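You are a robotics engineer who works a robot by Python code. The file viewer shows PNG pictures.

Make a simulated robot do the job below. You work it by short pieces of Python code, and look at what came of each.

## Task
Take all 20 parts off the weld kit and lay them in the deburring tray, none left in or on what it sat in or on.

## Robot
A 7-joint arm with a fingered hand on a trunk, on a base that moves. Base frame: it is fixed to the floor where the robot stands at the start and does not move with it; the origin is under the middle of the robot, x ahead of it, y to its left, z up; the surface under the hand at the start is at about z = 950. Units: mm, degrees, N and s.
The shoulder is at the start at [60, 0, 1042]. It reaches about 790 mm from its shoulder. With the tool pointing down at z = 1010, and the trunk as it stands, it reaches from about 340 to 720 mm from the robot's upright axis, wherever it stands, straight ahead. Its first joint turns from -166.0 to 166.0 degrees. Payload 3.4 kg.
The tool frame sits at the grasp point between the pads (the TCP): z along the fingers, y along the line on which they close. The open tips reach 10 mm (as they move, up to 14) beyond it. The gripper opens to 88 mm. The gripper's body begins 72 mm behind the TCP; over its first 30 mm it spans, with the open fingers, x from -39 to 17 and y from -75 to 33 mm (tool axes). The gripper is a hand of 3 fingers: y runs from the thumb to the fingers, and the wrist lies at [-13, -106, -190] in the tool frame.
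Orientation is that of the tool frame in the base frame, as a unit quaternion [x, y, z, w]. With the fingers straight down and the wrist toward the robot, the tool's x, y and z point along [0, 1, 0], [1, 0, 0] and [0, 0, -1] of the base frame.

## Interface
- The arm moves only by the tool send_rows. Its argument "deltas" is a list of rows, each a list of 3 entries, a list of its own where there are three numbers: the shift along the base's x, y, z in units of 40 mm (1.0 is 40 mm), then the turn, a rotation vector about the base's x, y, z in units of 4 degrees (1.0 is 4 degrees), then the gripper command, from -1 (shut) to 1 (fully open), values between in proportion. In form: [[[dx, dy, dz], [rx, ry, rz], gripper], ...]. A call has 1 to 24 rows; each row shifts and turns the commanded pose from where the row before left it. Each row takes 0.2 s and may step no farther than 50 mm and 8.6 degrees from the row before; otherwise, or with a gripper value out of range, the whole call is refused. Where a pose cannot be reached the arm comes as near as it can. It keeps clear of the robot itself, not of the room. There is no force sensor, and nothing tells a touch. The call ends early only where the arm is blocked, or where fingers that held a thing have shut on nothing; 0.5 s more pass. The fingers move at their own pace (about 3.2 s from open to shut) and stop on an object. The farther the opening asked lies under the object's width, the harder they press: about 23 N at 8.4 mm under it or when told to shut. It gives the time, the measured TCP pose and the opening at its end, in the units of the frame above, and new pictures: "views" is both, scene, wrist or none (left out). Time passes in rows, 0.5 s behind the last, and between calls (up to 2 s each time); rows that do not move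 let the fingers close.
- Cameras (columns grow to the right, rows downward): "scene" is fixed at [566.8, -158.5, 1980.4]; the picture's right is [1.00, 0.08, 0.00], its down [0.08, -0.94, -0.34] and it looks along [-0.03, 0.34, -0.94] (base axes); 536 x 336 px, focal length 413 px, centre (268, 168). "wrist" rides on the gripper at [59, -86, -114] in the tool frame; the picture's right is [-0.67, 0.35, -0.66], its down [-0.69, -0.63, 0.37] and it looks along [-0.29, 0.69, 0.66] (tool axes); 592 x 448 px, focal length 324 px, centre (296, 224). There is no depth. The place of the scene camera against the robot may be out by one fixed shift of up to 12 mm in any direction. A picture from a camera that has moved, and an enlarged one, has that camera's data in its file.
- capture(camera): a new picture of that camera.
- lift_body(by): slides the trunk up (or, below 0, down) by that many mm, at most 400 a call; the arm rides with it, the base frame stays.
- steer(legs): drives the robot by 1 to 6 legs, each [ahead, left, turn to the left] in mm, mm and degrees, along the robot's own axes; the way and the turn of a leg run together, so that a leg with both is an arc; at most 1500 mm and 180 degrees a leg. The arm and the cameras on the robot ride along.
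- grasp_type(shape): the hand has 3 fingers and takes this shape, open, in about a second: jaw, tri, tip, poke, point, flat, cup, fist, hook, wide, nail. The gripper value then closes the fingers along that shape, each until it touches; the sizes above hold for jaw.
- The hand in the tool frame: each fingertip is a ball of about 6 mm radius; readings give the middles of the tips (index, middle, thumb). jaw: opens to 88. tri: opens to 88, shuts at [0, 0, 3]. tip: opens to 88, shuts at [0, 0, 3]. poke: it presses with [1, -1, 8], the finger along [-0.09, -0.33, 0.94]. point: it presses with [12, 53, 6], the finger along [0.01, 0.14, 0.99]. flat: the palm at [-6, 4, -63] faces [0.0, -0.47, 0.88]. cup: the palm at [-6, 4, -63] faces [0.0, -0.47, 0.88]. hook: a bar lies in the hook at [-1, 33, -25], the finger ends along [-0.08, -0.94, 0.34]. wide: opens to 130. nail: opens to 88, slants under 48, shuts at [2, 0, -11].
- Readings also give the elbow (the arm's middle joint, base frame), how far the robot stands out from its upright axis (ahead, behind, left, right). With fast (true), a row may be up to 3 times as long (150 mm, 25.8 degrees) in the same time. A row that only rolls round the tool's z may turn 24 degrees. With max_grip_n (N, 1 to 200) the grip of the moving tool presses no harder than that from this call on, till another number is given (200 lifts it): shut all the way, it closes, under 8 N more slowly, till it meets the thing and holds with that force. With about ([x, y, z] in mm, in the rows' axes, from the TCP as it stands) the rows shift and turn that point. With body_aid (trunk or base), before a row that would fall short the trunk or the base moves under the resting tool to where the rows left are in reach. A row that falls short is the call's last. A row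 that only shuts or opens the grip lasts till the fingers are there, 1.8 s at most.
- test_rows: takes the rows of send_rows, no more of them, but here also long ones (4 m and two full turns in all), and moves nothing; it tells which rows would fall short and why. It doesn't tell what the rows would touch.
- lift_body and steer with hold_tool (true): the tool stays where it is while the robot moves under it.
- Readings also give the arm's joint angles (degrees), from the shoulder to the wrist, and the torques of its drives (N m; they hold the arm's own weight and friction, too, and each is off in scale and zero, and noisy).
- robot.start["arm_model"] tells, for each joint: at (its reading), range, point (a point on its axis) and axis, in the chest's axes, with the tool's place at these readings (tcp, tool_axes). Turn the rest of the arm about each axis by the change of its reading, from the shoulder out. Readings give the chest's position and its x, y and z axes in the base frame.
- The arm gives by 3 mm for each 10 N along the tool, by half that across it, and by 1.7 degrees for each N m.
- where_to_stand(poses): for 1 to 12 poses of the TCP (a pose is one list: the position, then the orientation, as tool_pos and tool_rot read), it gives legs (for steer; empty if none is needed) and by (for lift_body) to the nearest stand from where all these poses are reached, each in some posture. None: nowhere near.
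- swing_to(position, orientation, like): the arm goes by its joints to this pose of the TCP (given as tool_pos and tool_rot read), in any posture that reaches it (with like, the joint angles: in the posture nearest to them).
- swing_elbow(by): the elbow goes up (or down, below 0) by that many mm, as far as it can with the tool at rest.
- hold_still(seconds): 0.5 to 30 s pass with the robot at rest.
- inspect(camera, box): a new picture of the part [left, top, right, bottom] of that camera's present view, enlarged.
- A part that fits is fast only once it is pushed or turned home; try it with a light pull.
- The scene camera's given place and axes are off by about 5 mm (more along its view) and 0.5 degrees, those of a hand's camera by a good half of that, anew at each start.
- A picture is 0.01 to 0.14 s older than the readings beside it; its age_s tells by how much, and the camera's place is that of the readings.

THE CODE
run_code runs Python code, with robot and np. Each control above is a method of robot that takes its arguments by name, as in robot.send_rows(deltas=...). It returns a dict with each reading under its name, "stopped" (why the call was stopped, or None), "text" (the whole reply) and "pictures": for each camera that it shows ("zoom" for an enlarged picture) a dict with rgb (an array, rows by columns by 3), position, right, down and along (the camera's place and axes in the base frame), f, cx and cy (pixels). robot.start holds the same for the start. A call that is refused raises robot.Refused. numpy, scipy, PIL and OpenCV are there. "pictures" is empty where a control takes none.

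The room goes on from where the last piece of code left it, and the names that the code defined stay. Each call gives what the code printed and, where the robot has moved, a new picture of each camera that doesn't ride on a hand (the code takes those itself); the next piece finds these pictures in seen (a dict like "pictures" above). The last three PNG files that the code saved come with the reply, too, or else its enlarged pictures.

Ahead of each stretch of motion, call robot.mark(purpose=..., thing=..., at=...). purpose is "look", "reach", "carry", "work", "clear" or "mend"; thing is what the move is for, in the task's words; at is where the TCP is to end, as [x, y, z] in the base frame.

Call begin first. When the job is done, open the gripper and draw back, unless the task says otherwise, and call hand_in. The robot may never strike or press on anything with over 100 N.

Request:
begin()

```text
The code runs in /workdir/runs/start0.
t: 0.0
tool_pos: [465.6, -12.3, 1175.7]
tool_rot: [0.707, 0.707, 0.0, 0.0]
width: 87.5
shape: jaw
fingertips: [[4.9, 49.0, 1.2], [-8.9, 50.0, 3.3], [-0.1, -49.7, 1.1]]
joint angles: [1.1, -8.8, -3.2, 93.8, 2.6, 58.1, -5.0]
joint torques: [0.38, -4.35, -0.2, -5.13, 0.05, -0.43, 0.04]
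elbow: [54.9, 0.2, 1301.4]
trunk travel left (down, up): [-515.0, 75.0]
robot x, y, heading: [0.2, -1.6, -0.2]
stands out: [529.0, 245.0, 237.0, 236.0]
chest position: [-1.6, 0.5, 1041.7]
chest axes: [[1.0, 0.0, 0.0005], [0.0, 1.0, -0.0005], [-0.0005, 0.0005, 1.0]]
at 0 s; pictures: scene
```

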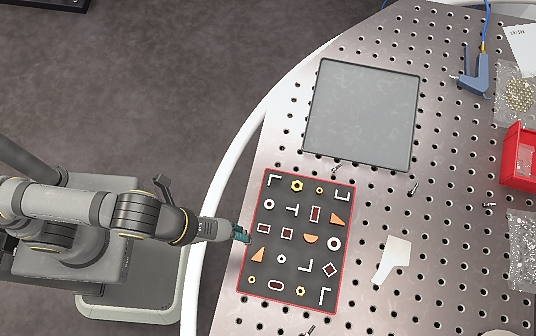

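```python
print(robot.start.keys())
for k,v in robot.start.items():
    if k not in('pictures',): print(k,v)
for k,p in robot.start['pictures'].items():
    print(k,{a:b for a,b in p.items() if a!='rgb'})
from PIL import Image
z=robot.inspect(camera='scene',box=[220,160,380,330])
print(z['text'])
w=robot.capture(camera='wrist')
print(w['text'])
Image.fromarray(z['pictures']['zoom']['rgb']).save('z.png')
Image.fromarray(w['pictures']['wrist']['rgb']).save('w.png')
print({a:b for a,b in z['pictures']['zoom'].items() if a!='rgb'},z['pictures']['zoom']['rgb'].shape)
print({a:b for a,b in w['pictures']['wrist'].items() if a!='rgb'})
```

```text
dict_keys(['stopped', 'text', 't', 'tool_pos', 'tool_rot', 'width', 'shape', 'fingertips', 'joint angles', 'joint torques', 'elbow', 'trunk travel left (down, up)', 'robot x, y, heading', 'stands out', 'chest position', 'chest axes', 'pictures', 'arm_model'])
stopped None
text t: 0.0
tool_pos: [465.6, -12.3, 1175.7]
tool_rot: [0.707, 0.707, 0.0, 0.0]
width: 87.5
shape: jaw
fingertips: [[4.9, 49.0, 1.2], [-8.9, 50.0, 3.3], [-0.1, -49.7, 1.1]]
joint angles: [1.1, -8.8, -3.2, 93.8, 2.6, 58.1, -5.0]
joint torques: [0.38, -4.35, -0.2, -5.13, 0.05, -0.43, 0.04]
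elbow: [54.9, 0.2, 1301.4]
trunk travel left (down, up): [-515.0, 75.0]
robot x, y, heading: [0.2, -1.6, -0.2]
stands out: [529.0, 245.0, 237.0, 236.0]
chest position: [-1.6, 0.5, 1041.7]
chest axes: [[1.0, 0.0, 0.0005], [0.0, 1.0, -0.0005], [-0.0005, 0.0005, 1.0]]
t 0.0
tool_pos [465.6, -12.3, 1175.7]
tool_rot [0.707, 0.707, 0.0, 0.0]
width 87.5
shape jaw
fingertips [[4.9, 49.0, 1.2], [-8.9, 50.0, 3.3], [-0.1, -49.7, 1.1]]
joint angles [1.1, -8.8, -3.2, 93.8, 2.6, 58.1, -5.0]
joint torques [0.38, -4.35, -0.2, -5.13, 0.05, -0.43, 0.04]
elbow [54.9, 0.2, 1301.4]
trunk travel left (down, up) [-515.0, 75.0]
robot x, y, heading [0.2, -1.6, -0.2]
stands out [529.0, 245.0, 237.0, 236.0]
chest position [-1.6, 0.5, 1041.7]
chest axes [[1.0, 0.0, 0.0005], [0.0, 1.0, -0.0005], [-0.0005, 0.0005, 1.0]]
arm_model {'at': [1.11, -8.8, -3.18, 93.8, 2.56, 58.1, -5.04], 'range': [[-164.0, 164.0], [-84.0, 118.0], [-147.0, 147.0], [2.0, 147.0], [-164.0, 164.0], [-115.0, 115.0], [-172.0, 172.0]], 'point': [[60.5, -0.5, -153.2], [60.5, -0.5, 0.3], [48.6, -0.3, 77.5], [54.6, -2.5, 262.9], [150.4, -10.0, 305.6], [360.2, -25.7, 323.8], [402.3, -25.7, 267.9]], 'axis': [[-0.0005, 0.0005, -1.0], [0.0193, 0.9998, 0.0005], [-0.1524, 0.0024, 0.9883], [0.0741, 0.9972, 0.009], [0.9935, -0.0746, 0.0863], [0.0702, 0.9961, 0.0534], [0.6014, 0.0004, -0.799]], 'slides': [False, False, False, False, False, False, False], 'tcp': [466.0, -12.9, 133.9], 'tool_axes': [[0.0001, 1.0, 0.0006], [1.0, -0.0001, -0.0006], [-0.0006, 0.0006, -1.0]]}
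scene {'position': array([ 566.8, -158.5, 1980.4]), 'right': array([0.9964, 0.0843, 0.    ]), 'down': array([ 0.0792, -0.9361, -0.3427]), 'along': array([-0.0289,  0.3415, -0.9394]), 'f': 413.4, 'cx': 268.0, 'cy': 168.0, 'age_s': 0.039}
wrist {'position': array([ 379. ,   47.9, 1289.9]), 'right': array([ 0.348 , -0.6712,  0.6544]), 'down': array([-0.6295, -0.6847, -0.3674]), 'along': array([ 0.6947, -0.2841, -0.6609]), 'f': 323.5, 'cx': 296.0, 'cy': 224.0, 'age_s': 0.045}
1.98 times; it has an f, cx and cy of its own
taken
{'position': array([ 566.8, -158.5, 1980.4]), 'right': array([0.9964, 0.0843, 0.    ]), 'down': array([ 0.0792, -0.9361, -0.3427]), 'along': array([-0.0289,  0.3415, -0.9394]), 'f': 817.1, 'cx': 204.8, 'cy': 15.8, 'age_s': 0.039} (336, 536, 3)
{'position': array([ 379. ,   47.9, 1289.9]), 'right': array([ 0.348 , -0.6712,  0.6544]), 'down': array([-0.6295, -0.6847, -0.3674]), 'along': array([ 0.6947, -0.2841, -0.6609]), 'f': 323.5, 'cx': 296.0, 'cy': 224.0, 'age_s': 0.045}
at 0 s; pictures: z.png, w.png
```

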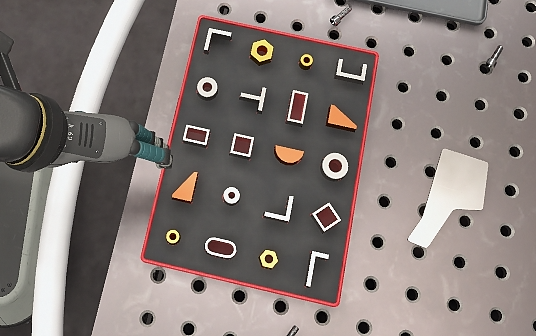

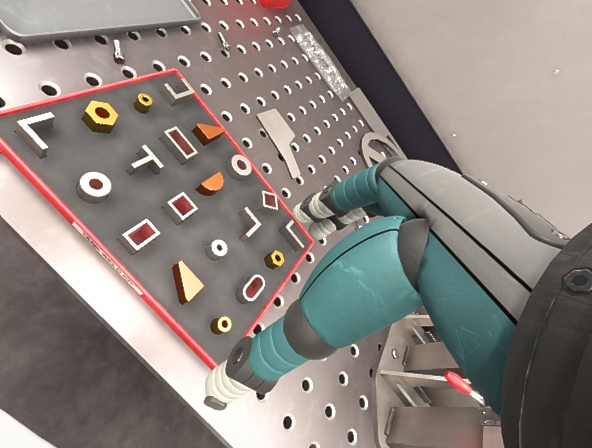

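```python
import cv2, pickle
def meta(p): return {a:b for a,b in p.items() if a!='rgb'}
def zoom(cam,box):
    return robot.inspect(camera=cam,box=[int(b) for b in box])['pictures']['zoom']
def save(p,n,s=1):
    im=p['rgb'] if isinstance(p,dict) else p
    if s!=1: im=cv2.resize(im,None,fx=s,fy=s,interpolation=cv2.INTER_CUBIC)
    Image.fromarray(im).save(n)
def mosaic(cam,box,S,base):
    H,W=base['rgb'].shape[:2]
    tw,th=int(W/S),int(H/S)
    out=np.zeros((int((box[3]-box[1])*S),int((box[2]-box[0])*S),3),np.uint8)
    f=base['f']*S; cx=(base['cx']-box[0])*S; cy=(base['cy']-box[1])*S
    for y in range(box[1],box[3],th-4):
        for x in range(box[0],box[2],tw-4):
            x0=max(0,min(x-2,W-tw)); y0=max(0,min(y-2,H-th))
            p=zoom(cam,[x0,y0,x0+tw,y0+th])
            k=f/p['f']
            M=np.array([[k,0,cx-k*p['cx']+0.5*k-0.5],[0,k,cy-k*p['cy']+0.5*k-0.5]])
            w=cv2.warpAffine(p['rgb'],M,out.shape[1::-1],flags=cv2.INTER_CUBIC)
            m=cv2.warpAffine(np.ones((H,W),np.uint8)*255,M,out.shape[1::-1])
            m=cv2.erode(m,np.ones((5,5),np.uint8))==255
            out[m]=w[m]
    q=dict(p); q.update(rgb=out,f=f,cx=cx,cy=cy)
    return q
S0=robot.start['pictures']['scene']; W0=robot.start['pictures']['wrist']
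ms=mosaic('scene',[230,162,364,322],6,S0)
mw=mosaic('wrist',[0,60,320,380],4,W0)
save(ms,'ms.png'); save(mw,'mw.png')
print(meta(ms),meta(mw))
```

```text
{'position': array([ 566.8, -158.5, 1980.4]), 'right': array([0.9964, 0.0843, 0.    ]), 'down': array([ 0.0792, -0.9361, -0.3427]), 'along': array([-0.0289,  0.3415, -0.9394]), 'f': 2480.3999999999996, 'cx': 228.0, 'cy': 36.0, 'age_s': 0.039} {'position': array([ 379. ,   47.9, 1289.9]), 'right': array([ 0.348 , -0.6712,  0.6544]), 'down': array([-0.6295, -0.6847, -0.3674]), 'along': array([ 0.6947, -0.2841, -0.6609]), 'f': 1294.0, 'cx': 1184.0, 'cy': 656.0, 'age_s': 0.045}
at 0 s; pictures: ms.png, mw.png
```

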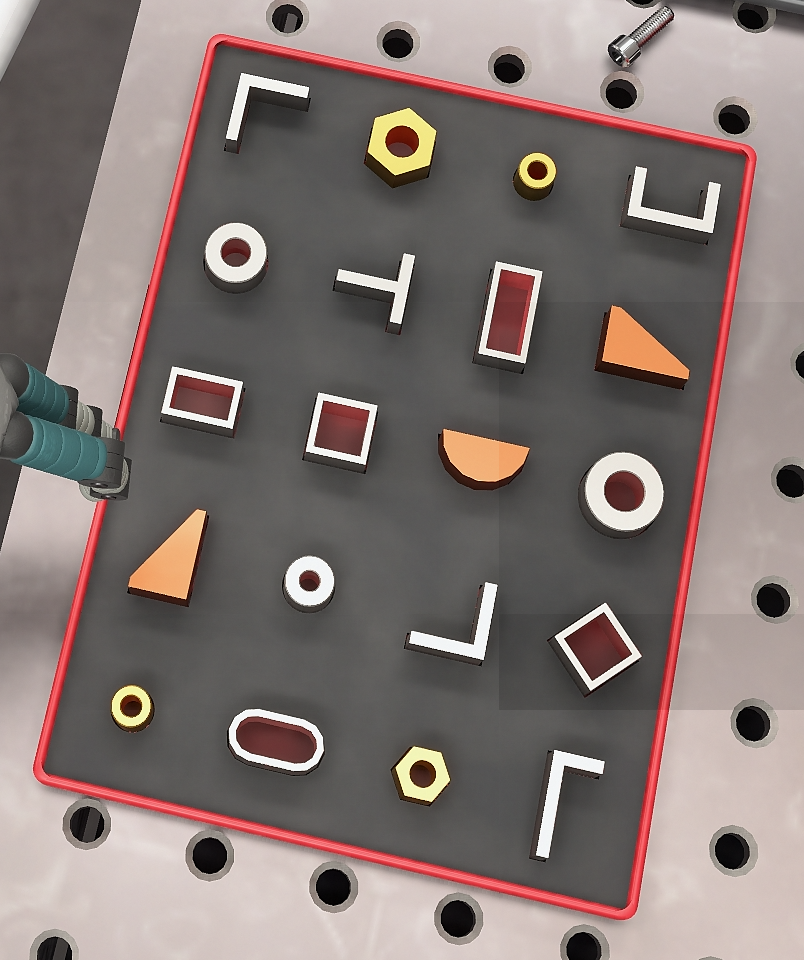

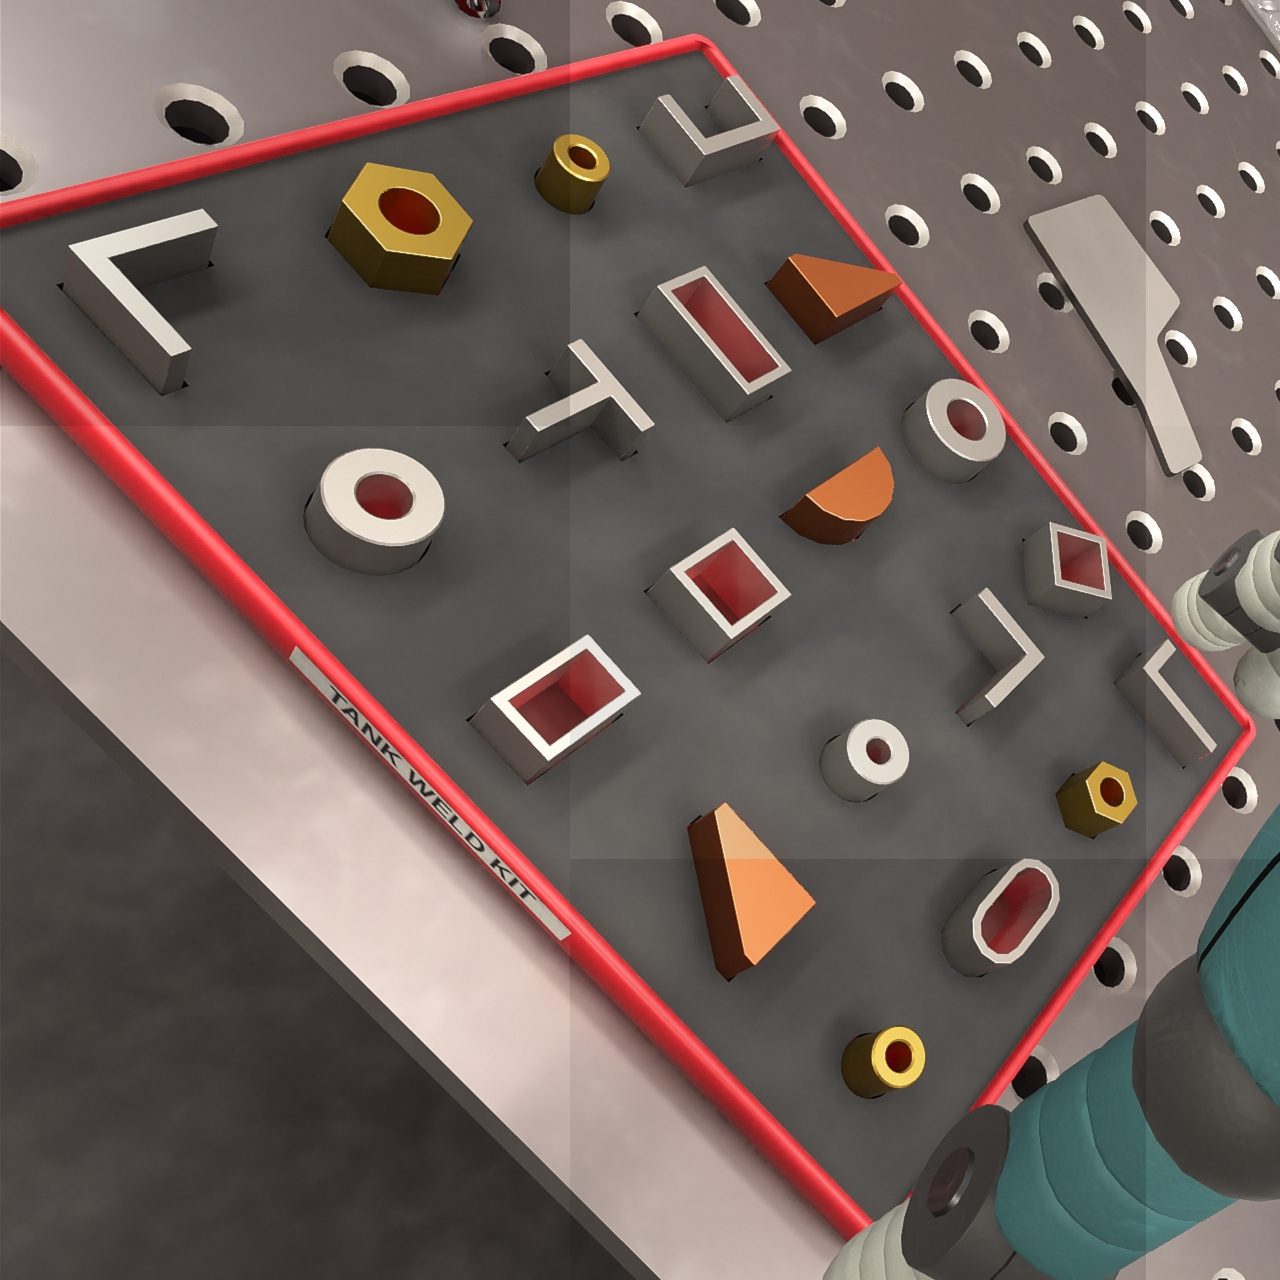

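```python
def ray(p,uv):
    d=np.array(p['right'])*(uv[0]-p['cx'])/p['f']+np.array(p['down'])*(uv[1]-p['cy'])/p['f']+np.array(p['along'])
    return np.array(p['position'],float),d/np.linalg.norm(d)
def onz(p,uv,z):
    o,d=ray(p,uv); return o+d*(z-o[2])/d[2]
def proj(p,X):
    v=np.asarray(X,float)-p['position']; a=v@p['along']
    return np.stack([p['cx']+p['f']*(v@p['right'])/a,p['cy']+p['f']*(v@p['down'])/a],-1)
def tri(p,a,q,b):
    o1,d1=ray(p,a);o2,d2=ray(q,b)
    t=np.linalg.lstsq(np.stack([d1,-d2],1),o2-o1,rcond=None)[0]
    A=o1+t[0]*d1;B=o2+t[1]*d2
    return B,A-B
np.set_printoptions(precision=1,suppress=True,linewidth=160)
C=[((241,73),(69,246)),((309,86),(206,209)),((307,97),(217,226)),((226,138),(172,356)),((237,140),(191,350)),
((171,367),(491,701)),((244,381),(587,635)),((235,421),(640,692)),((162,407),(548,761)),
((318,393),(670,571)),((377,404),(733,528)),((366,459),(791,594)),((306,447),(732,639)),
((496,262),(657,284)),((542,271),(706,267)),((524,361),(790,369)),((477,352),(748,394)),
((636,167),(657,98)),((627,216),(701,152)),((712,232),(779,128)),((720,184),(738,76)),
((605,603),(1051,523)),((641,654),(1107,538)),((589,687),(1111,599)),((554,637),(1053,585)),
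((485,582),(978,595)),((497,584),(987,589)),((482,654),(1044,657)),((408,641),(993,707)),
((131,706),(898,1056)),((309,580),(878,751)),((236,251),(383,497)),((402,141),(409,211)),((537,170),(582,156)),((624,490),(966,419)),((422,773),(1111,792))]
for a,b in C: print(a,*tri(ms,a,mw,b))
print('foam')
F=[((224,151),(165,393)),((160,422),(529,783)),((304,461),(709,661)),((474,362),(728,420)),((623,226),(688,184)),((596,371),(815,343))]
for a,b in F: print(a,*tri(ms,a,mw,b))
print('holes')
Hh=[((398,42),(199,115)),((509,66),(372,78)),((621,91),(514,48)),((735,117),(634,24))]
for a,b in Hh: print(a,*tri(ms,a,mw,b))
mt=mosaic('scene',[290,45,435,185],6,S0); save(mt,'mt.png')
mwt=mosaic('wrist',[0,0,260,80],4,W0); save(mwt,'mwt.png')
```

```text
(241, 73) [542.8 188.8 984.4] [ 0.3 -1.3 -0.5]
(309, 86) [572.2 184.7 983.7] [ 0.1 -0.5 -0.2]
(307, 97) [571.7 181.1 982.3] [ 0.2 -1.2 -0.4]
(226, 138) [539.  160.3 983.9] [ 0.2 -2.  -0.6]
(237, 140) [543.6 160.1 982.5] [ 0.2 -1.9 -0.6]
(171, 367) [526.2  63.5 980.1] [-1.3 -3.9 -0.8]
(244, 381) [556.1  59.8 978.6] [-1.  -3.2 -0.7]
(235, 421) [553.4  41.  979.1] [-0.5 -1.3 -0.2]
(162, 407) [523.7  44.9 980. ] [-0.9 -2.1 -0.4]
(318, 393) [586.6  57.4 978.5] [-0.9 -3.2 -0.7]
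(377, 404) [610.7  54.3 979.1] [-0.7 -2.7 -0.6]
(366, 459) [607.6  30.4 979.1] [-0.6 -1.6 -0.3]
(306, 447) [583.2  33.6 979.2] [-0.8 -2.1 -0.4]
(496, 262) [655.6 118.  980.1] [-0.2 -2.9 -0.8]
(542, 271) [674.8 114.3 979.7] [-0.1 -1.4 -0.4]
(524, 361) [669.3  76.6 979.5] [-0.4 -2.3 -0.6]
(477, 352) [649.9  78.9 979.7] [-0.4 -2.4 -0.6]
(636, 167) [712.4 162.9 979. ] [ 0.1 -1.3 -0.4]
(627, 216) [709.3 143.  979.2] [ 0.  -3.  -0.9]
(712, 232) [744.8 137.1 979.1] [-0.  -1.2 -0.4]
(720, 184) [747.7 157.3 979.3] [ 0.  -0.4 -0.1]
(605, 603) [706.4 -17.6 977.5] [-1.  -2.6 -0.5]
(641, 654) [720.9 -37.  978.4] [-0.8 -1.8 -0.3]
(589, 687) [701.2 -51.2 977.4] [-0.9 -2.  -0.3]
(554, 637) [687.5 -31.5 975.6] [-1.5 -3.4 -0.6]
(485, 582) [658.9 -12.8 977. ] [-1.3 -3.1 -0.6]
(497, 584) [663.4 -13.9 977.2] [-1.  -2.4 -0.4]
(482, 654) [658.5 -42.4 978.3] [-0.9 -1.8 -0.3]
(408, 641) [630.1 -38.2 976.5] [-1.7 -3.2 -0.5]
(131, 706) [524.7 -71.7 973.5] [-3.2 -3.5 -0.1]
(309, 580) [589.5 -17.4 976.6] [-1.9 -3.6 -0.5]
(236, 251) [547.6 113.2 980.6] [-0.3 -2.6 -0.7]
(402, 141) [613.1 165.6 981.2] [ 0.1 -1.6 -0.5]
(537, 170) [670.6 157.9 980.5] [ 0.1 -1.6 -0.5]
(624, 490) [712.3  27.7 977.7] [-0.6 -2.3 -0.5]
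(422, 773) [638.9 -87.9 975.6] [-2.  -3.1 -0.3]
foam
(224, 151) [538.2 159.2 970.2] [ 0.2 -2.4 -0.8]
(160, 422) [523.7  44.2 964.1] [-1.9 -4.5 -0.8]
(304, 461) [583.9  33.2 962.3] [-1.6 -4.2 -0.8]
(474, 362) [650.2  78.4 964.3] [-0.5 -2.7 -0.7]
(623, 226) [709.8 141.1 964.7] [-0.  -1.6 -0.5]
(596, 371) [701.1  79.3 963.1] [-0.4 -2.8 -0.7]
holes
(398, 42) [609.8 218.8 955.1] [ 0.2 -0.9 -0.3]
(509, 66) [659.1 211.7 954.4] [ 0.1 -0.7 -0.2]
(621, 91) [708.5 204.5 953.6] [ 0.1 -0.7 -0.2]
(735, 117) [758.6 197.  952.4] [ 0.1 -0.6 -0.2]
at 0 s; pictures: mt.png, mwt.png
```

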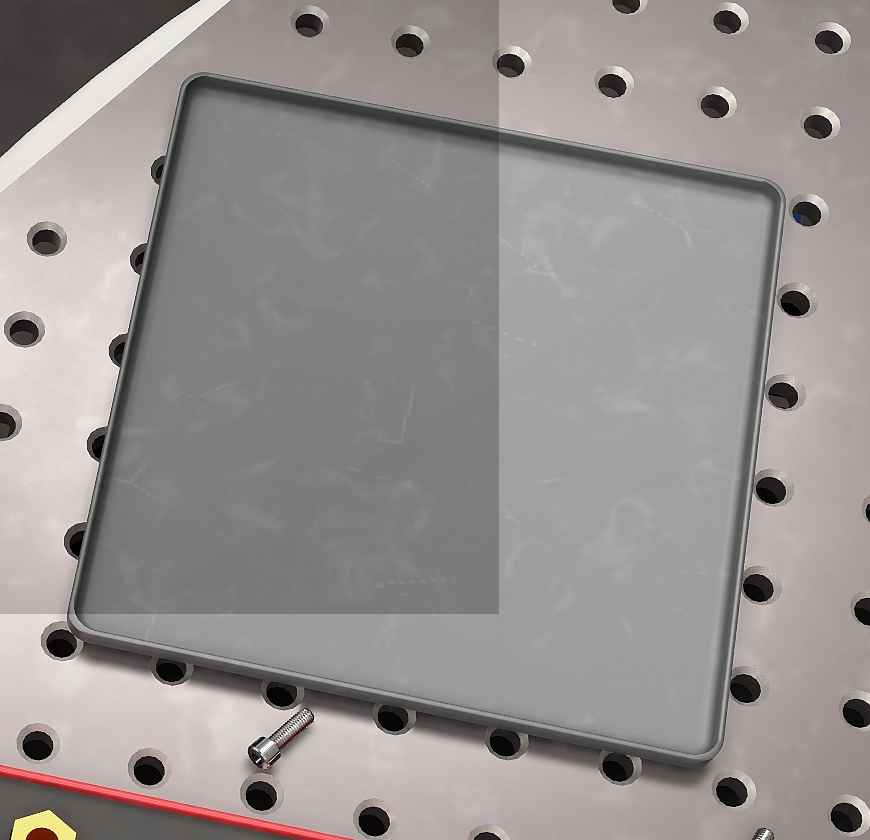

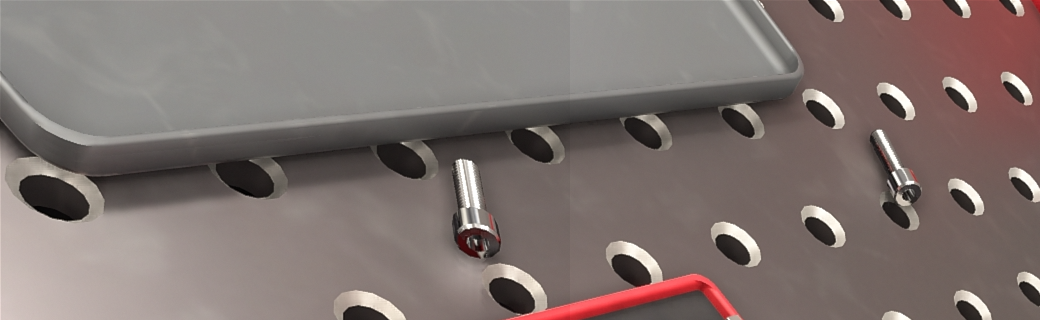

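```python
ma=mosaic('scene',[0,0,536,336],3,S0); save(ma,'ma.png')
mwa=mosaic('wrist',[0,0,592,448],2.5,W0); save(mwa,'mwa.png')
for uv in [(185,70),(787,180),(720,765),(65,632)]: print('tray',onz(mt,uv,965))
for uv in [(208,335),(240,215),(268,110),(330,42),(385,8)]: print('edge',onz(S0,uv,952))
for uv in [(188,335),(195,250),(215,185),(260,110),(325,38)]: print('white',onz(S0,uv,0))
```

```text
tray [659.2 565.9 965. ]
tray [946.5 528.4 965. ]
tray [905.1 229.4 965. ]
tray [618.2 267.8 965. ]
edge [ 431.8 -205.1  952. ]
edge [474.9  82.6 952. ]
edge [520.6 387.1 952. ]
edge [685.5 629.1 952. ]
edge [850.4 769.1 952. ]
white [ 218.2 -255.8    0. ]
white [195.  118.6   0. ]
white [248.2 448.4   0. ]
white [435.1 888.5   0. ]
white [ 765.8 1383.4    0. ]
at 0 s; pictures: ma.png, mwa.png
```

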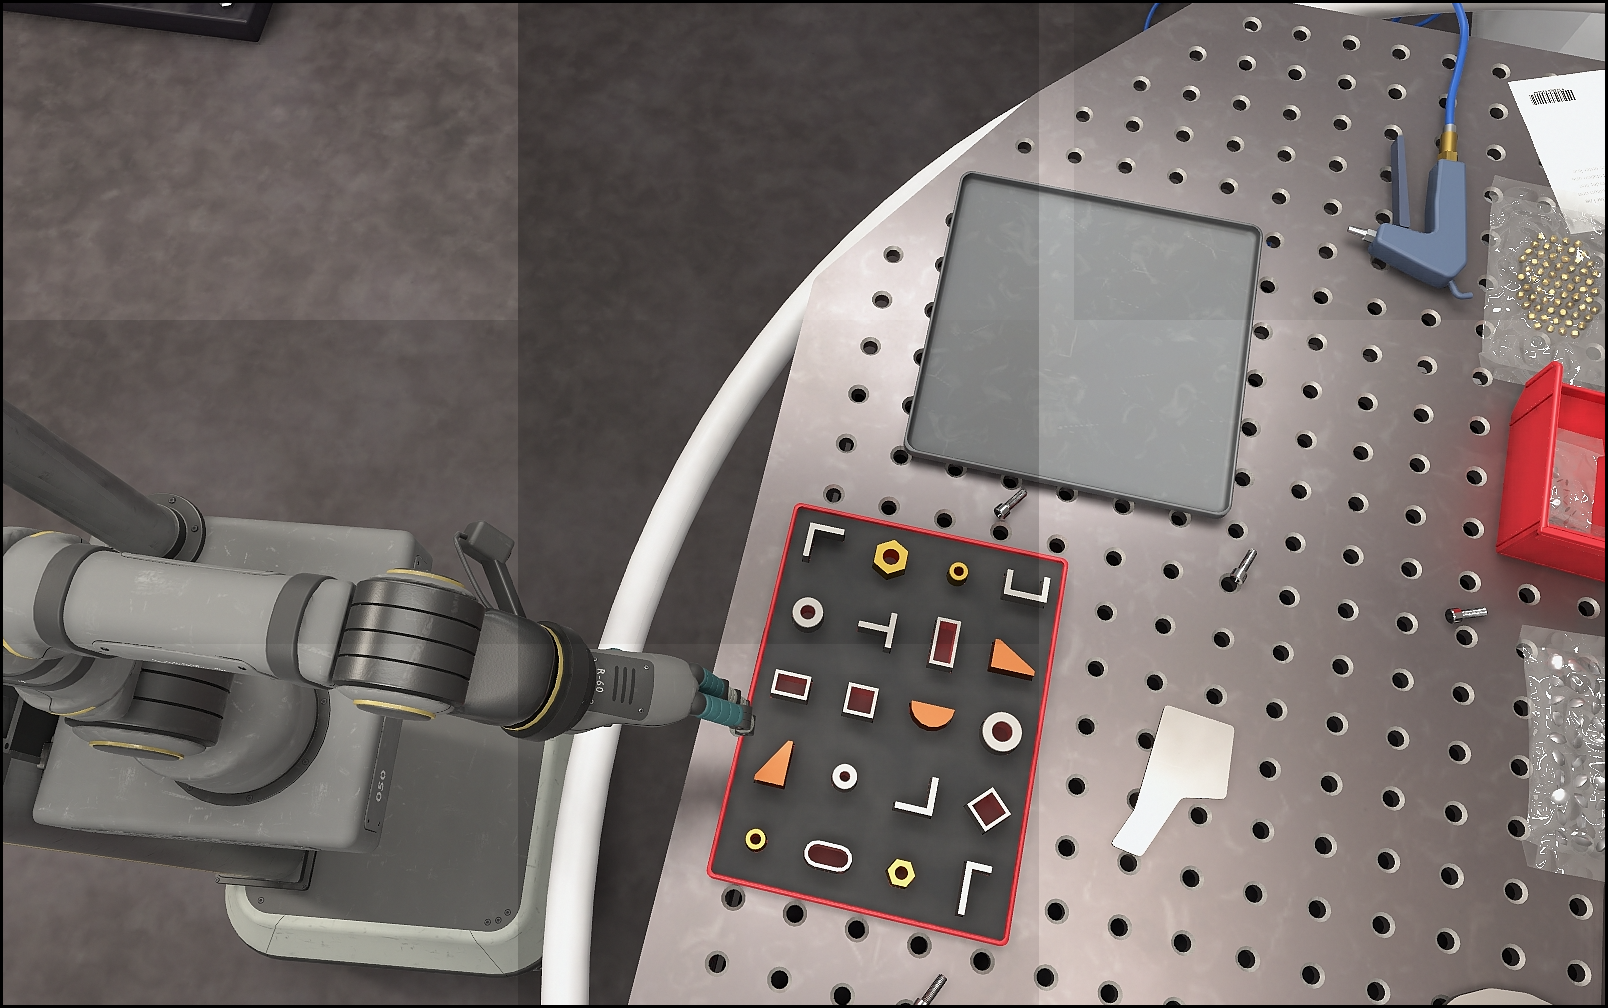

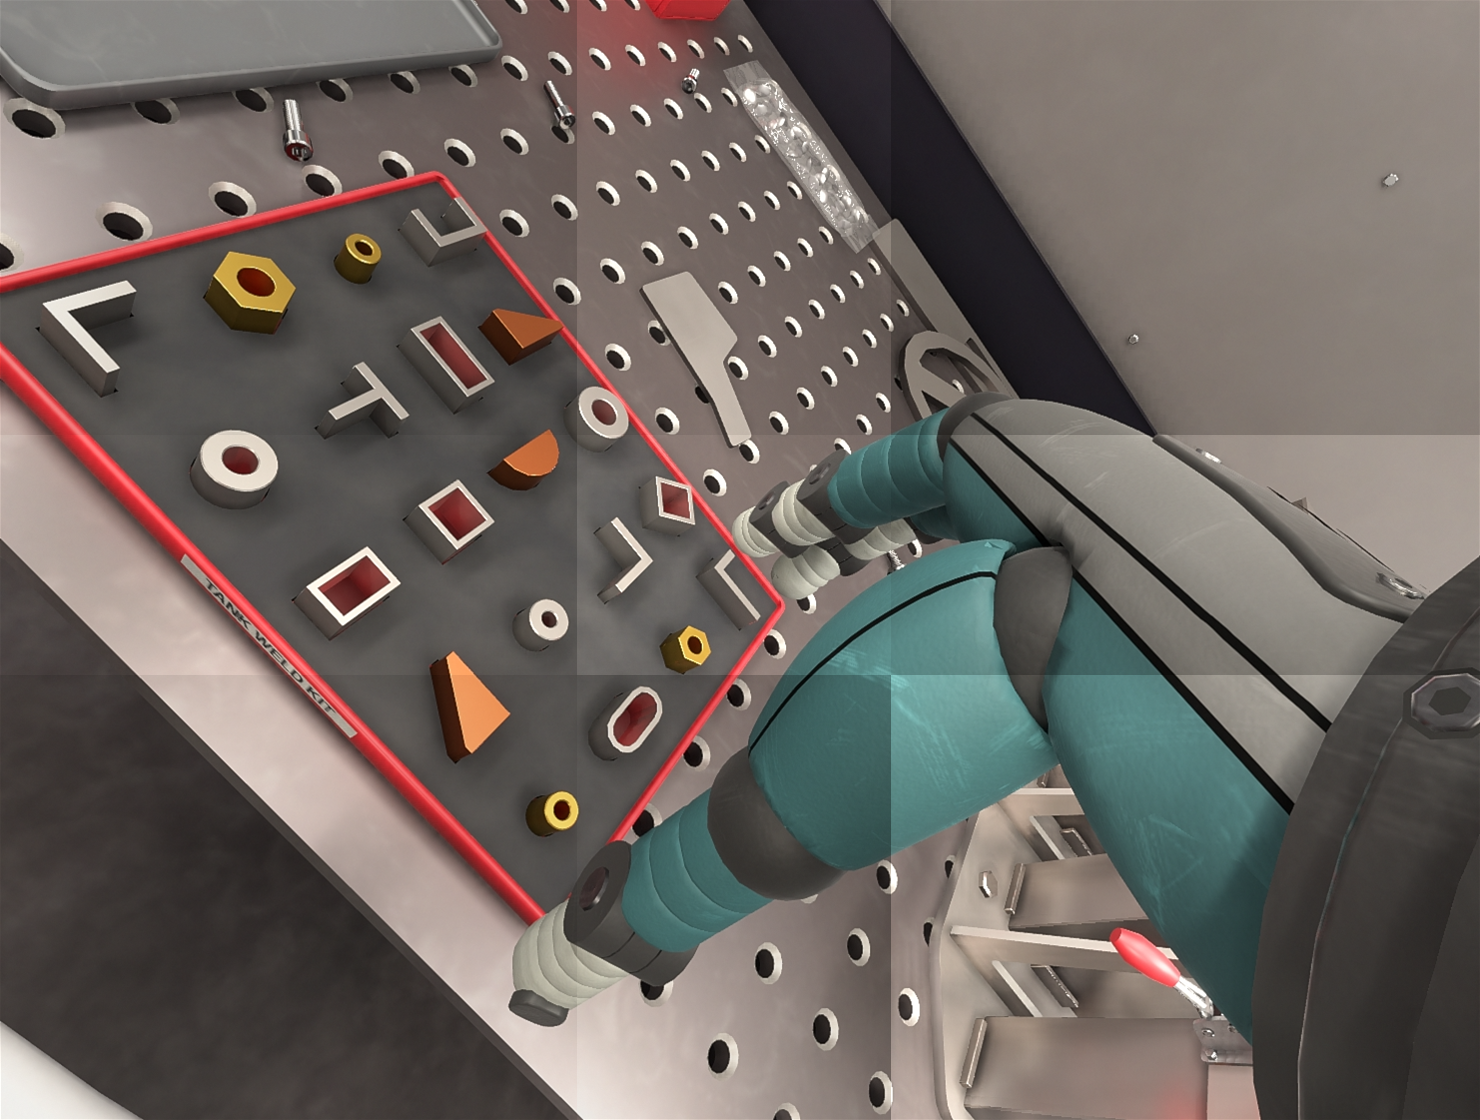

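```python
for uv in [(0,1023),(137,1120)]:
    for z in (0,300,500,600,700,750,800,850,900,950,1000):
        X=onz(mwa,uv,z); print(uv,X,proj(ma,X))
q0=[0.7071,0.7071,0,0]
for P in ([[525,-72,975],[730,150,975],[700,-95,975],[640,290,975],[880,255,975],[675,540,975],[920,505,975]],
          [[525,-72,975],[730,150,975],[700,-95,975],[640,290,975],[840,265,975],[670,500,975],[860,470,975]],
          [[525,-72,975],[730,150,975],[700,-95,975]]):
    print(robot.where_to_stand(poses=[p+q0 for p in P])['text'])
```

```text
(0, 1023) [393.   -6.5   0. ] [700.2 842. ]
(0, 1023) [389.7   6.2 300. ] [681.1 812.3]
(0, 1023) [387.5  14.6 500. ] [664.2 786.2]
(0, 1023) [386.5  18.8 600. ] [654.1 770.5]
(0, 1023) [385.4  23.  700. ] [642.4 752.5]
(0, 1023) [384.8  25.2 750. ] [636.  742.5]
(0, 1023) [384.3  27.3 800. ] [629.  731.7]
(0, 1023) [383.8  29.4 850. ] [621.4 720. ]
(0, 1023) [383.2  31.5 900. ] [613.2 707.3]
(0, 1023) [382.7  33.6 950. ] [604.3 693.5]
(0, 1023) [ 382.1   35.7 1000. ] [594.6 678.4]
(137, 1120) [ 378.4 -189.     0. ] [676.8 966.8]
(137, 1120) [ 378.5 -133.9  300. ] [659.5 923. ]
(137, 1120) [378.6 -97.2 500. ] [644.4 884.7]
(137, 1120) [378.7 -78.8 600. ] [635.4 861.8]
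(137, 1120) [378.7 -60.5 700. ] [625.1 835.7]
(137, 1120) [378.8 -51.3 750. ] [619.4 821.2]
(137, 1120) [378.8 -42.1 800. ] [613.2 805.6]
(137, 1120) [378.8 -32.9 850. ] [606.6 788.8]
(137, 1120) [378.8 -23.7 900. ] [599.4 770.6]
(137, 1120) [378.8 -14.5 950. ] [591.6 750.8]
(137, 1120) [ 378.9   -5.4 1000. ] [583.1 729.2]
legs: [[375.0, 225.0, 0.0]]
by: -100.0
legs: [[375.0, 225.0, 0.0]]
by: -100.0
legs: [[225.0, 75.0, 0.0]]
by: -100.0
at 0 s; pictures: scene
```

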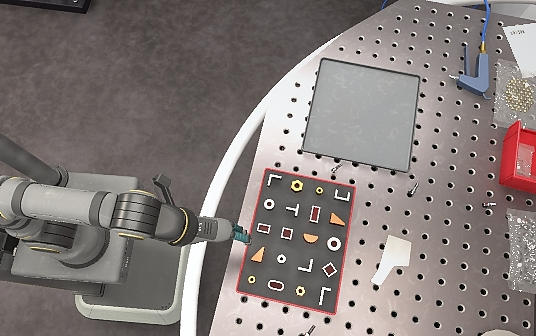

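```python
for z in (700,750,800,850,888,950): print(z,proj(ma,[59,0,z]), onz(ma,(415,535),z),onz(ma,(360,850),z),onz(ma,(35,820),z))
outer=[(541,1000),(545,900),(556,800),(600,640),(640,540),(690,440),(750,350),(810,275),(900,190),(1000,115)]
inner=[(590,1000),(594,900),(606,800),(645,640),(690,540),(740,445),(790,365)]
from scipy.optimize import least_squares
for z in (800,840,880):
  for pts in (outer,inner):
    P=np.array([onz(ma,u,z)[:2] for u in pts])
    r=least_squares(lambda c:np.linalg.norm(P-c[:2],axis=1)-c[2],[1300,-100,1000]); print(z,r.x,np.abs(r.fun).max())
print(np.array([onz(ma,u,840)[:2] for u in outer]))
print('floor seen',onz(mwa,(0,545),0),onz(mwa,(550,1119),0))
z1=mosaic('scene',[0,150,220,336],5,S0); save(z1,'z1.png')
```

```text
700 [323.6 748. ] [108.3 235.4 700. ] [117.1 -96.4 700. ] [-214.6  -95.3  700. ]
750 [305.1 740. ] [126.2 220.1 750. ] [134.7 -98.9 750. ] [-184.   -97.7  750. ]
800 [285.2 731.4] [144.1 204.7 800. ] [ 152.2 -101.3  800. ] [-153.5 -100.2  800. ]
850 [263.7 722.1] [162.  189.3 850. ] [ 169.8 -103.7  850. ] [-123.  -102.7  850. ]
888 [246.1 714.4] [175.6 177.6 888. ] [ 183.1 -105.6  888. ] [ -99.8 -104.5  888. ]
950 [214.7 700.8] [197.8 158.5 950. ] [ 204.9 -108.6  950. ] [ -62.  -107.6  950. ]
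800 [1437.4  -81.6 1109.7] 3.4829811888073436
800 [1389.4  -78.1 1017.7] 2.5465907347519305
840 [1407.9  -84.2 1072.1] 3.3649538937245325
840 [1361.5  -80.8  983.2] 2.4602956017521365
880 [1378.4  -86.8 1034.5] 3.24692667358363
880 [1333.6  -83.5  948.7] 2.3739997129705444
[[ 345.9 -212.3]
 [ 336.6 -131.3]
 [ 333.1  -45.5]
 [ 351.9  104.1]
 [ 376.6  205.7]
 [ 412.7  314.2]
 [ 462.4  418.9]
 [ 516.4  511.5]
 [ 604.5  624. ]
 [ 709.   730.4]]
floor seen [778.4 400.8   0. ] [ 593.7 -676.     0. ]
at 0 s; pictures: z1.png
```

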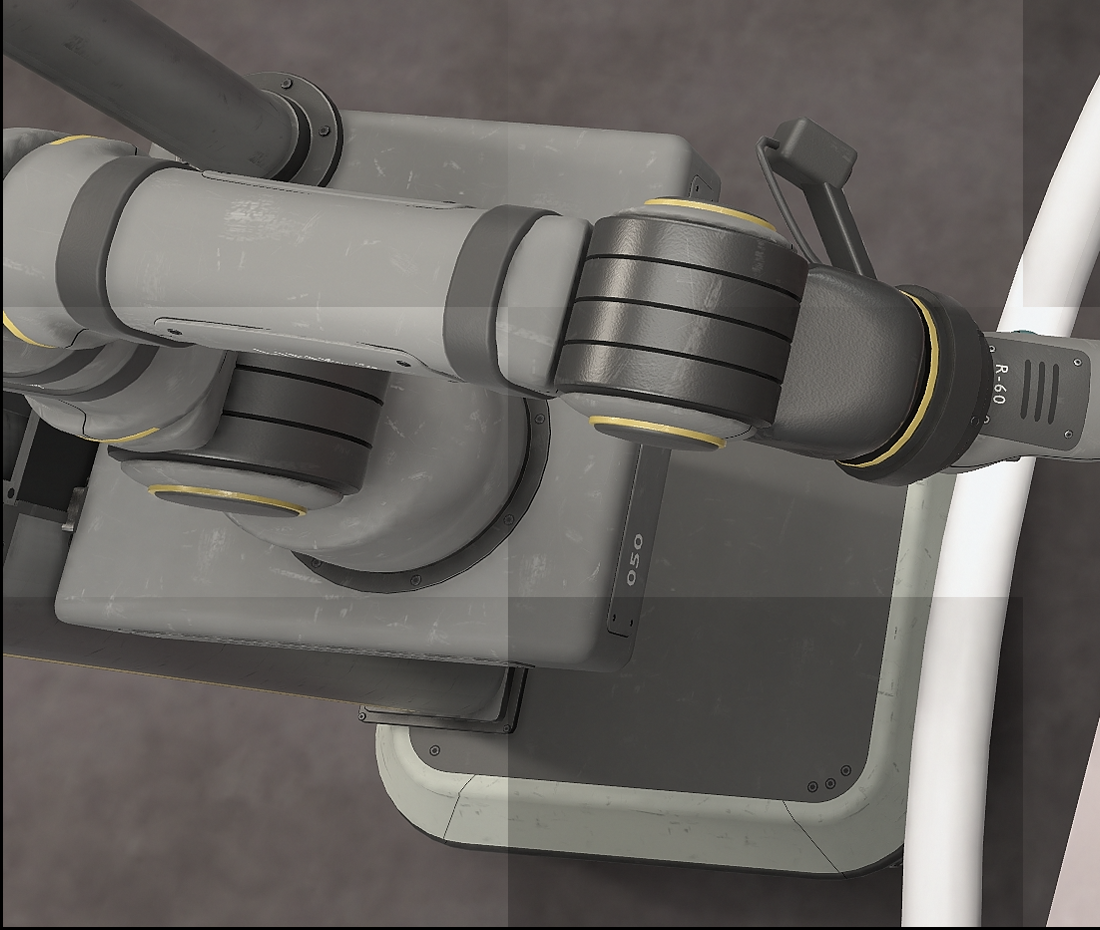

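```python
from scipy.spatial.transform import Rotation as Rot
from scipy import ndimage as ndi
def camR(p):
    M=np.stack([p['right'],p['down'],p['along']],1); U,_,V=np.linalg.svd(M); return U@V
def withpose(p,pos,Rm):
    q=dict(p); q.update(position=np.array(pos,float),right=Rm[:,0],down=Rm[:,1],along=Rm[:,2]); return q
def corr(p,c):  # c: shift (camera axes, mm), rotvec (camera axes, deg)
    Rm=camR(p); return withpose(p,p['position']+Rm@c[:3],Rm@Rot.from_rotvec(np.radians(c[3:6])).as_matrix())
def Rz(a): 
    a=np.radians(a); return np.array([[np.cos(a),-np.sin(a),0],[np.sin(a),np.cos(a),0],[0,0,1]])
def T2B(T,P): return np.asarray(P,float)@Rz(T[3]).T+np.array(T[:3])
def B2T(T,P): return (np.asarray(P,float)-np.array(T[:3]))@Rz(T[3])
def ortho(p,T,u0,u1,v0,v1,h,s):
    us=u0+(np.arange(int((u1-u0)*s))+0.5)/s; vs=v1-(np.arange(int((v1-v0)*s))+0.5)/s
    U,V=np.meshgrid(us,vs); X=T2B(T,np.stack([U,V,np.full_like(U,h)],-1))
    uv=(proj(p,X)-0.5).astype(np.float32)
    uv[((X-p['position'])@p['along'])<=0]=-10
    return cv2.remap(p['rgb'],uv[...,0],uv[...,1],cv2.INTER_CUBIC)
T=np.array([609.8,218.8,953,-8.3])
o1=ortho(ma,T,-120,330,-380,120,0,1.6); o2=ortho(mwa,T,-120,330,-380,120,0,1.6)
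save(np.hstack([o1,o2]),'o.png')
save(np.hstack([ortho(ms,T,-20,20,-20,20,0,10),ortho(mw,T,-20,20,-20,20,0,10)]),'o2.png')
```

```text
at 0 s; pictures: o.png, o2.png
```

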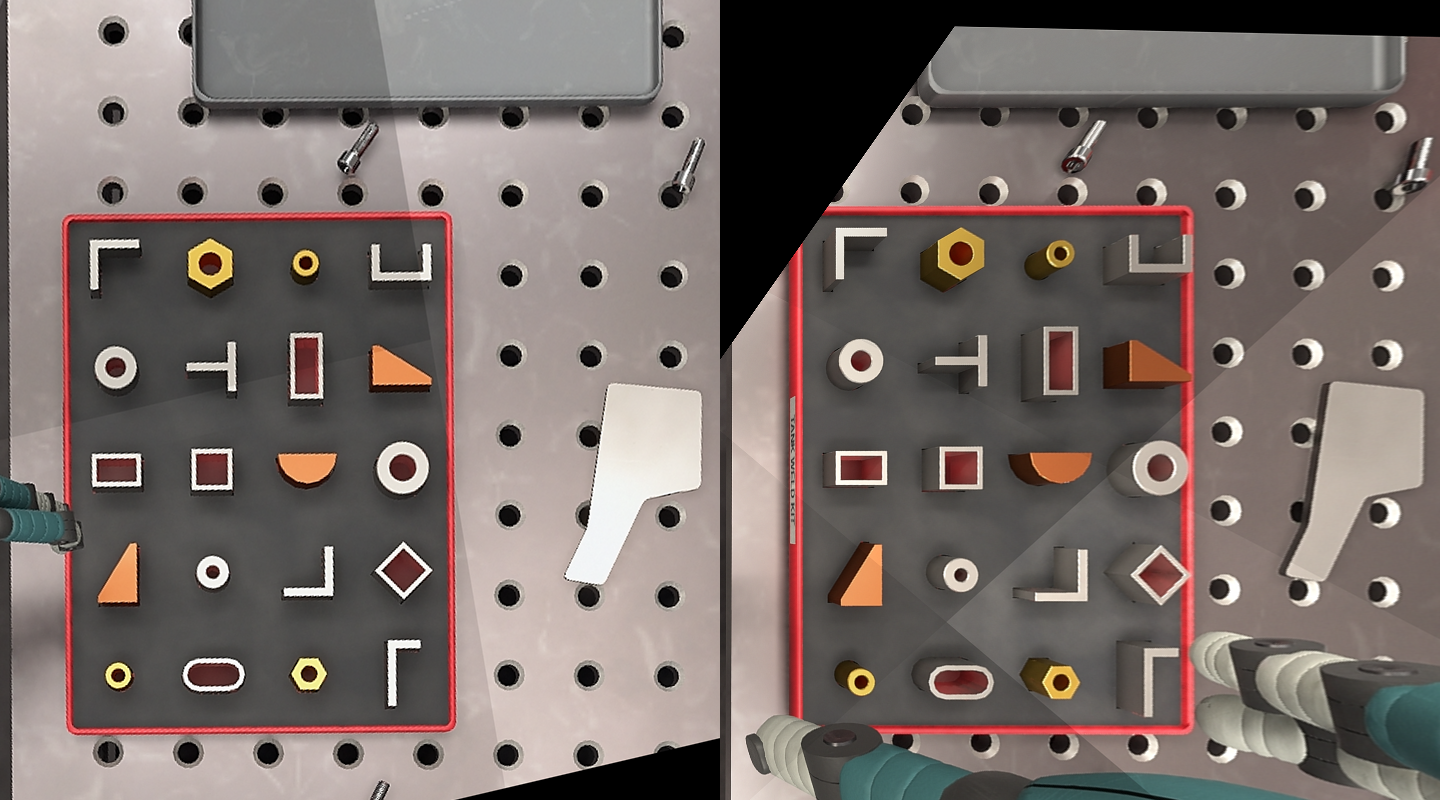

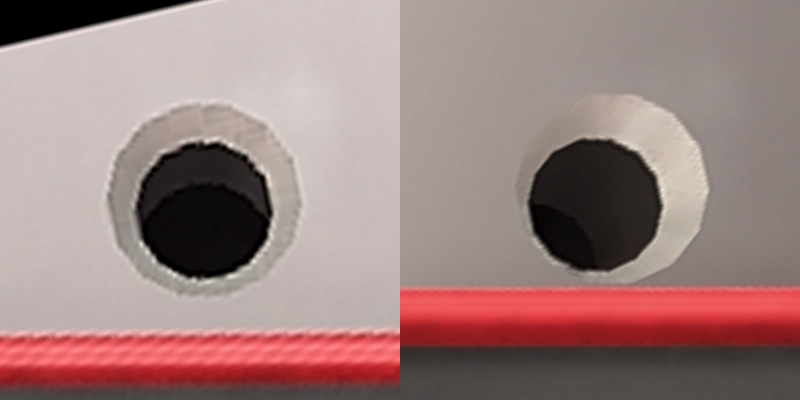

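```python
HD=-2.9
def find_holes(p,T,search=7,maxd=2000,irange=range(-1,12),jrange=range(-12,12),minang=32):
    out=[]; H,W=p['rgb'].shape[:2]; s=6; L=11+search
    cp=B2T(T,p['position'])
    ang=np.linspace(0,2*np.pi,48,endpoint=False); E=np.stack([np.cos(ang),np.sin(ang)],1)
    for i in irange:
        for j in jrange:
            c=np.array([50.*i,50.*j,HD])
            if -90<c[0]<172 and -345<c[1]<-6: continue
            X=T2B(T,c); v=X-p['position']
            if v@p['along']<30 or np.linalg.norm(v)>maxd or -v[2]/np.linalg.norm(v)<np.sin(np.radians(minang)): continue
            uv=proj(p,X)
            if not(8<uv[0]<W-8 and 8<uv[1]<H-8): continue
            im=ortho(p,T,c[0]-L,c[0]+L,c[1]-L,c[1]+L,HD,s).astype(np.float32).mean(2)
            if (im==0).mean()>0.15: continue
            off=(c[:2]-cp[:2])/cp[2]*(-HD)
            g=(np.arange(int(22*s))+0.5)/s-11; U,V=np.meshgrid(g,-g)
            dark=((U**2+V**2<6.6**2)&((U-off[0])**2+(V-off[1])**2<9.5**2))
            tpl=cv2.GaussianBlur(1-dark.astype(np.float32),(0,0),2)
            imc=np.minimum(im,np.percentile(im,45))
            r=cv2.matchTemplate(imc,tpl,cv2.TM_CCOEFF_NORMED); _,mx,_,loc=cv2.minMaxLoc(r)
            if mx<0.75: continue
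            d=np.array([loc[0]/s-search,search-loc[1]/s])
            vis=np.linalg.norm(6.6*E-off,axis=1)<8.8
            rr=np.arange(5.0,8.3,0.1); P=d+E[vis][:,None,:]*rr[None,:,None]
            pr=ndi.map_coordinates(cv2.GaussianBlur(im,(0,0),1.5),[(L-P[...,1])*s-0.5,(P[...,0]+L)*s-0.5],order=1)
            gr=np.diff(pr,axis=1); k=gr.argmax(1); ep=d+E[vis]*(rr[k]+0.05)[:,None]
            f=least_squares(lambda q:np.linalg.norm(ep-q,axis=1)-6.6,d,loss='soft_l1',f_scale=0.15)
            if np.median(np.abs(f.fun))>0.3: continue
            out.append((c,proj(p,T2B(T,c+np.r_[f.x,0]))))
    return out
hs=find_holes(ma,T,search=9); hw=find_holes(mwa,T,search=9,maxd=750,minang=28)
print(len(hs),len(hw))
def pnp(p,T,hs):
    X=T2B(T,np.array([h[0] for h in hs])); uv=np.array([h[1] for h in hs])
    f=least_squares(lambda c:(proj(corr(p,c),X)-uv).ravel(),np.zeros(6),loss='soft_l1',f_scale=0.5)
    return f.x,np.sqrt(np.mean(f.fun**2)),np.median(np.abs(f.fun))
np.set_printoptions(precision=2)
cs=pnp(ma,T,hs); cw=pnp(mwa,T,hw); print(cs,cw)
msc=corr(ms,cs[0]); mwc=corr(mw,cw[0])
for a,b in C+F:
    X,e=tri(msc,np.array(a)+.5,mwc,np.array(b)+.5); print(a,B2T(T,X),e)
```

```text
131 52
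(array([ 4.24, -2.07,  1.  , -0.13, -0.24, -0.37]), np.float64(0.06034350448924996), np.float64(0.030329537511534)) (array([ 7.91,  3.95, -2.03,  0.53, -0.46, -0.6 ]), np.float64(0.14471223236835676), np.float64(0.054051071486867386))
(241, 73) [-61.49 -39.97  27.75] [ 0.   -0.02 -0.01]
(309, 86) [-31.69 -39.97  28.31] [-0.15  0.82  0.28]
(307, 97) [-31.7  -43.81  26.95] [-0.03  0.16  0.05]
(226, 138) [-60.89 -69.67  27.61] [-0.    0.01  0.  ]
(237, 140) [-56.21 -69.23  26.45] [-0.02  0.15  0.05]
(171, 367) [ -59.74 -170.4    27.52] [0.04 0.13 0.03]
(244, 381) [ -29.47 -169.29   26.5 ] [0.16 0.55 0.11]
(235, 421) [ -29.6  -188.6    27.83] [0.94 2.59 0.49]
(162, 407) [ -59.67 -189.48   28.43] [0.79 2.01 0.36]
(318, 393) [   1.06 -166.82   26.86] [0.07 0.27 0.06]
(377, 404) [  25.37 -166.11   27.76] [0.14 0.57 0.12]
(366, 459) [  25.58 -190.5    28.4 ] [0.6  1.82 0.36]
(306, 447) [   0.99 -191.18   28.35] [0.55 1.59 0.31]
(496, 262) [ 60.56 -95.03  27.93] [-0.03 -0.83 -0.23]
(542, 271) [ 79.97 -95.76  27.79] [0.03 0.54 0.15]
(524, 361) [  80.03 -134.42   28.24] [0.03 0.22 0.05]
(477, 352) [  60.61 -135.22   28.18] [0.03 0.2  0.05]
(636, 167) [109.69 -41.13  26.92] [ 0.03 -0.34 -0.1 ]
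(627, 216) [109.66 -61.68  27.31] [ 0.05 -1.73 -0.51]
(712, 232) [145.52 -62.07  27.72] [ 0.   -0.11 -0.03]
(720, 184) [145.33 -41.38  27.75] [-0.03  0.49  0.15]
(605, 603) [ 130.1  -222.25   28.02] [0.07 0.2  0.04]
(641, 654) [ 147.13 -239.16   29.26] [0.33 0.84 0.15]
(589, 687) [ 129.69 -256.23   28.48] [0.38 0.85 0.14]
(554, 637) [ 113.33 -239.01   26.42] [-0.18 -0.43 -0.07]
(485, 582) [  82.4  -225.08   27.51] [0.01 0.02 0.  ]
(497, 584) [  87.01 -225.47   27.66] [0.27 0.68 0.12]
(482, 654) [  86.25 -254.38   29.3 ] [0.66 1.38 0.21]
(408, 641) [  57.46 -254.78   27.62] [0.07 0.15 0.02]
(131, 706) [ -42.42 -304.15   26.86] [-0.01 -0.01 -0.  ]
(309, 580) [  14.29 -240.78   27.43] [0.05 0.11 0.02]
(236, 251) [ -45.35 -116.61   26.18] [0.04 0.44 0.12]
(402, 141) [ 11.63 -53.43  27.32] [ 0.   -0.03 -0.01]
(537, 170) [ 69.43 -52.57  27.87] [ 0.02 -0.25 -0.08]
(624, 490) [ 129.39 -176.44   27.52] [0.04 0.15 0.03]
(422, 773) [  73.24 -302.25   27.63] [0.06 0.09 0.01]
(224, 151) [-61.5  -70.9   13.58] [ 0.03 -0.29 -0.09]
(160, 422) [ -59.6  -190.14   12.51] [-0.14 -0.36 -0.06]
(304, 461) [   1.68 -191.44   11.37] [-0.22 -0.62 -0.11]
(474, 362) [  60.95 -135.65   12.62] [-0.   -0.02 -0.01]
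(623, 226) [110.42 -63.41  12.63] [ 0.   -0.23 -0.07]
(596, 371) [ 110.96 -126.72   11.87] [-0.08 -0.6  -0.15]
at 0 s; pictures: none, as the robot has not moved
```

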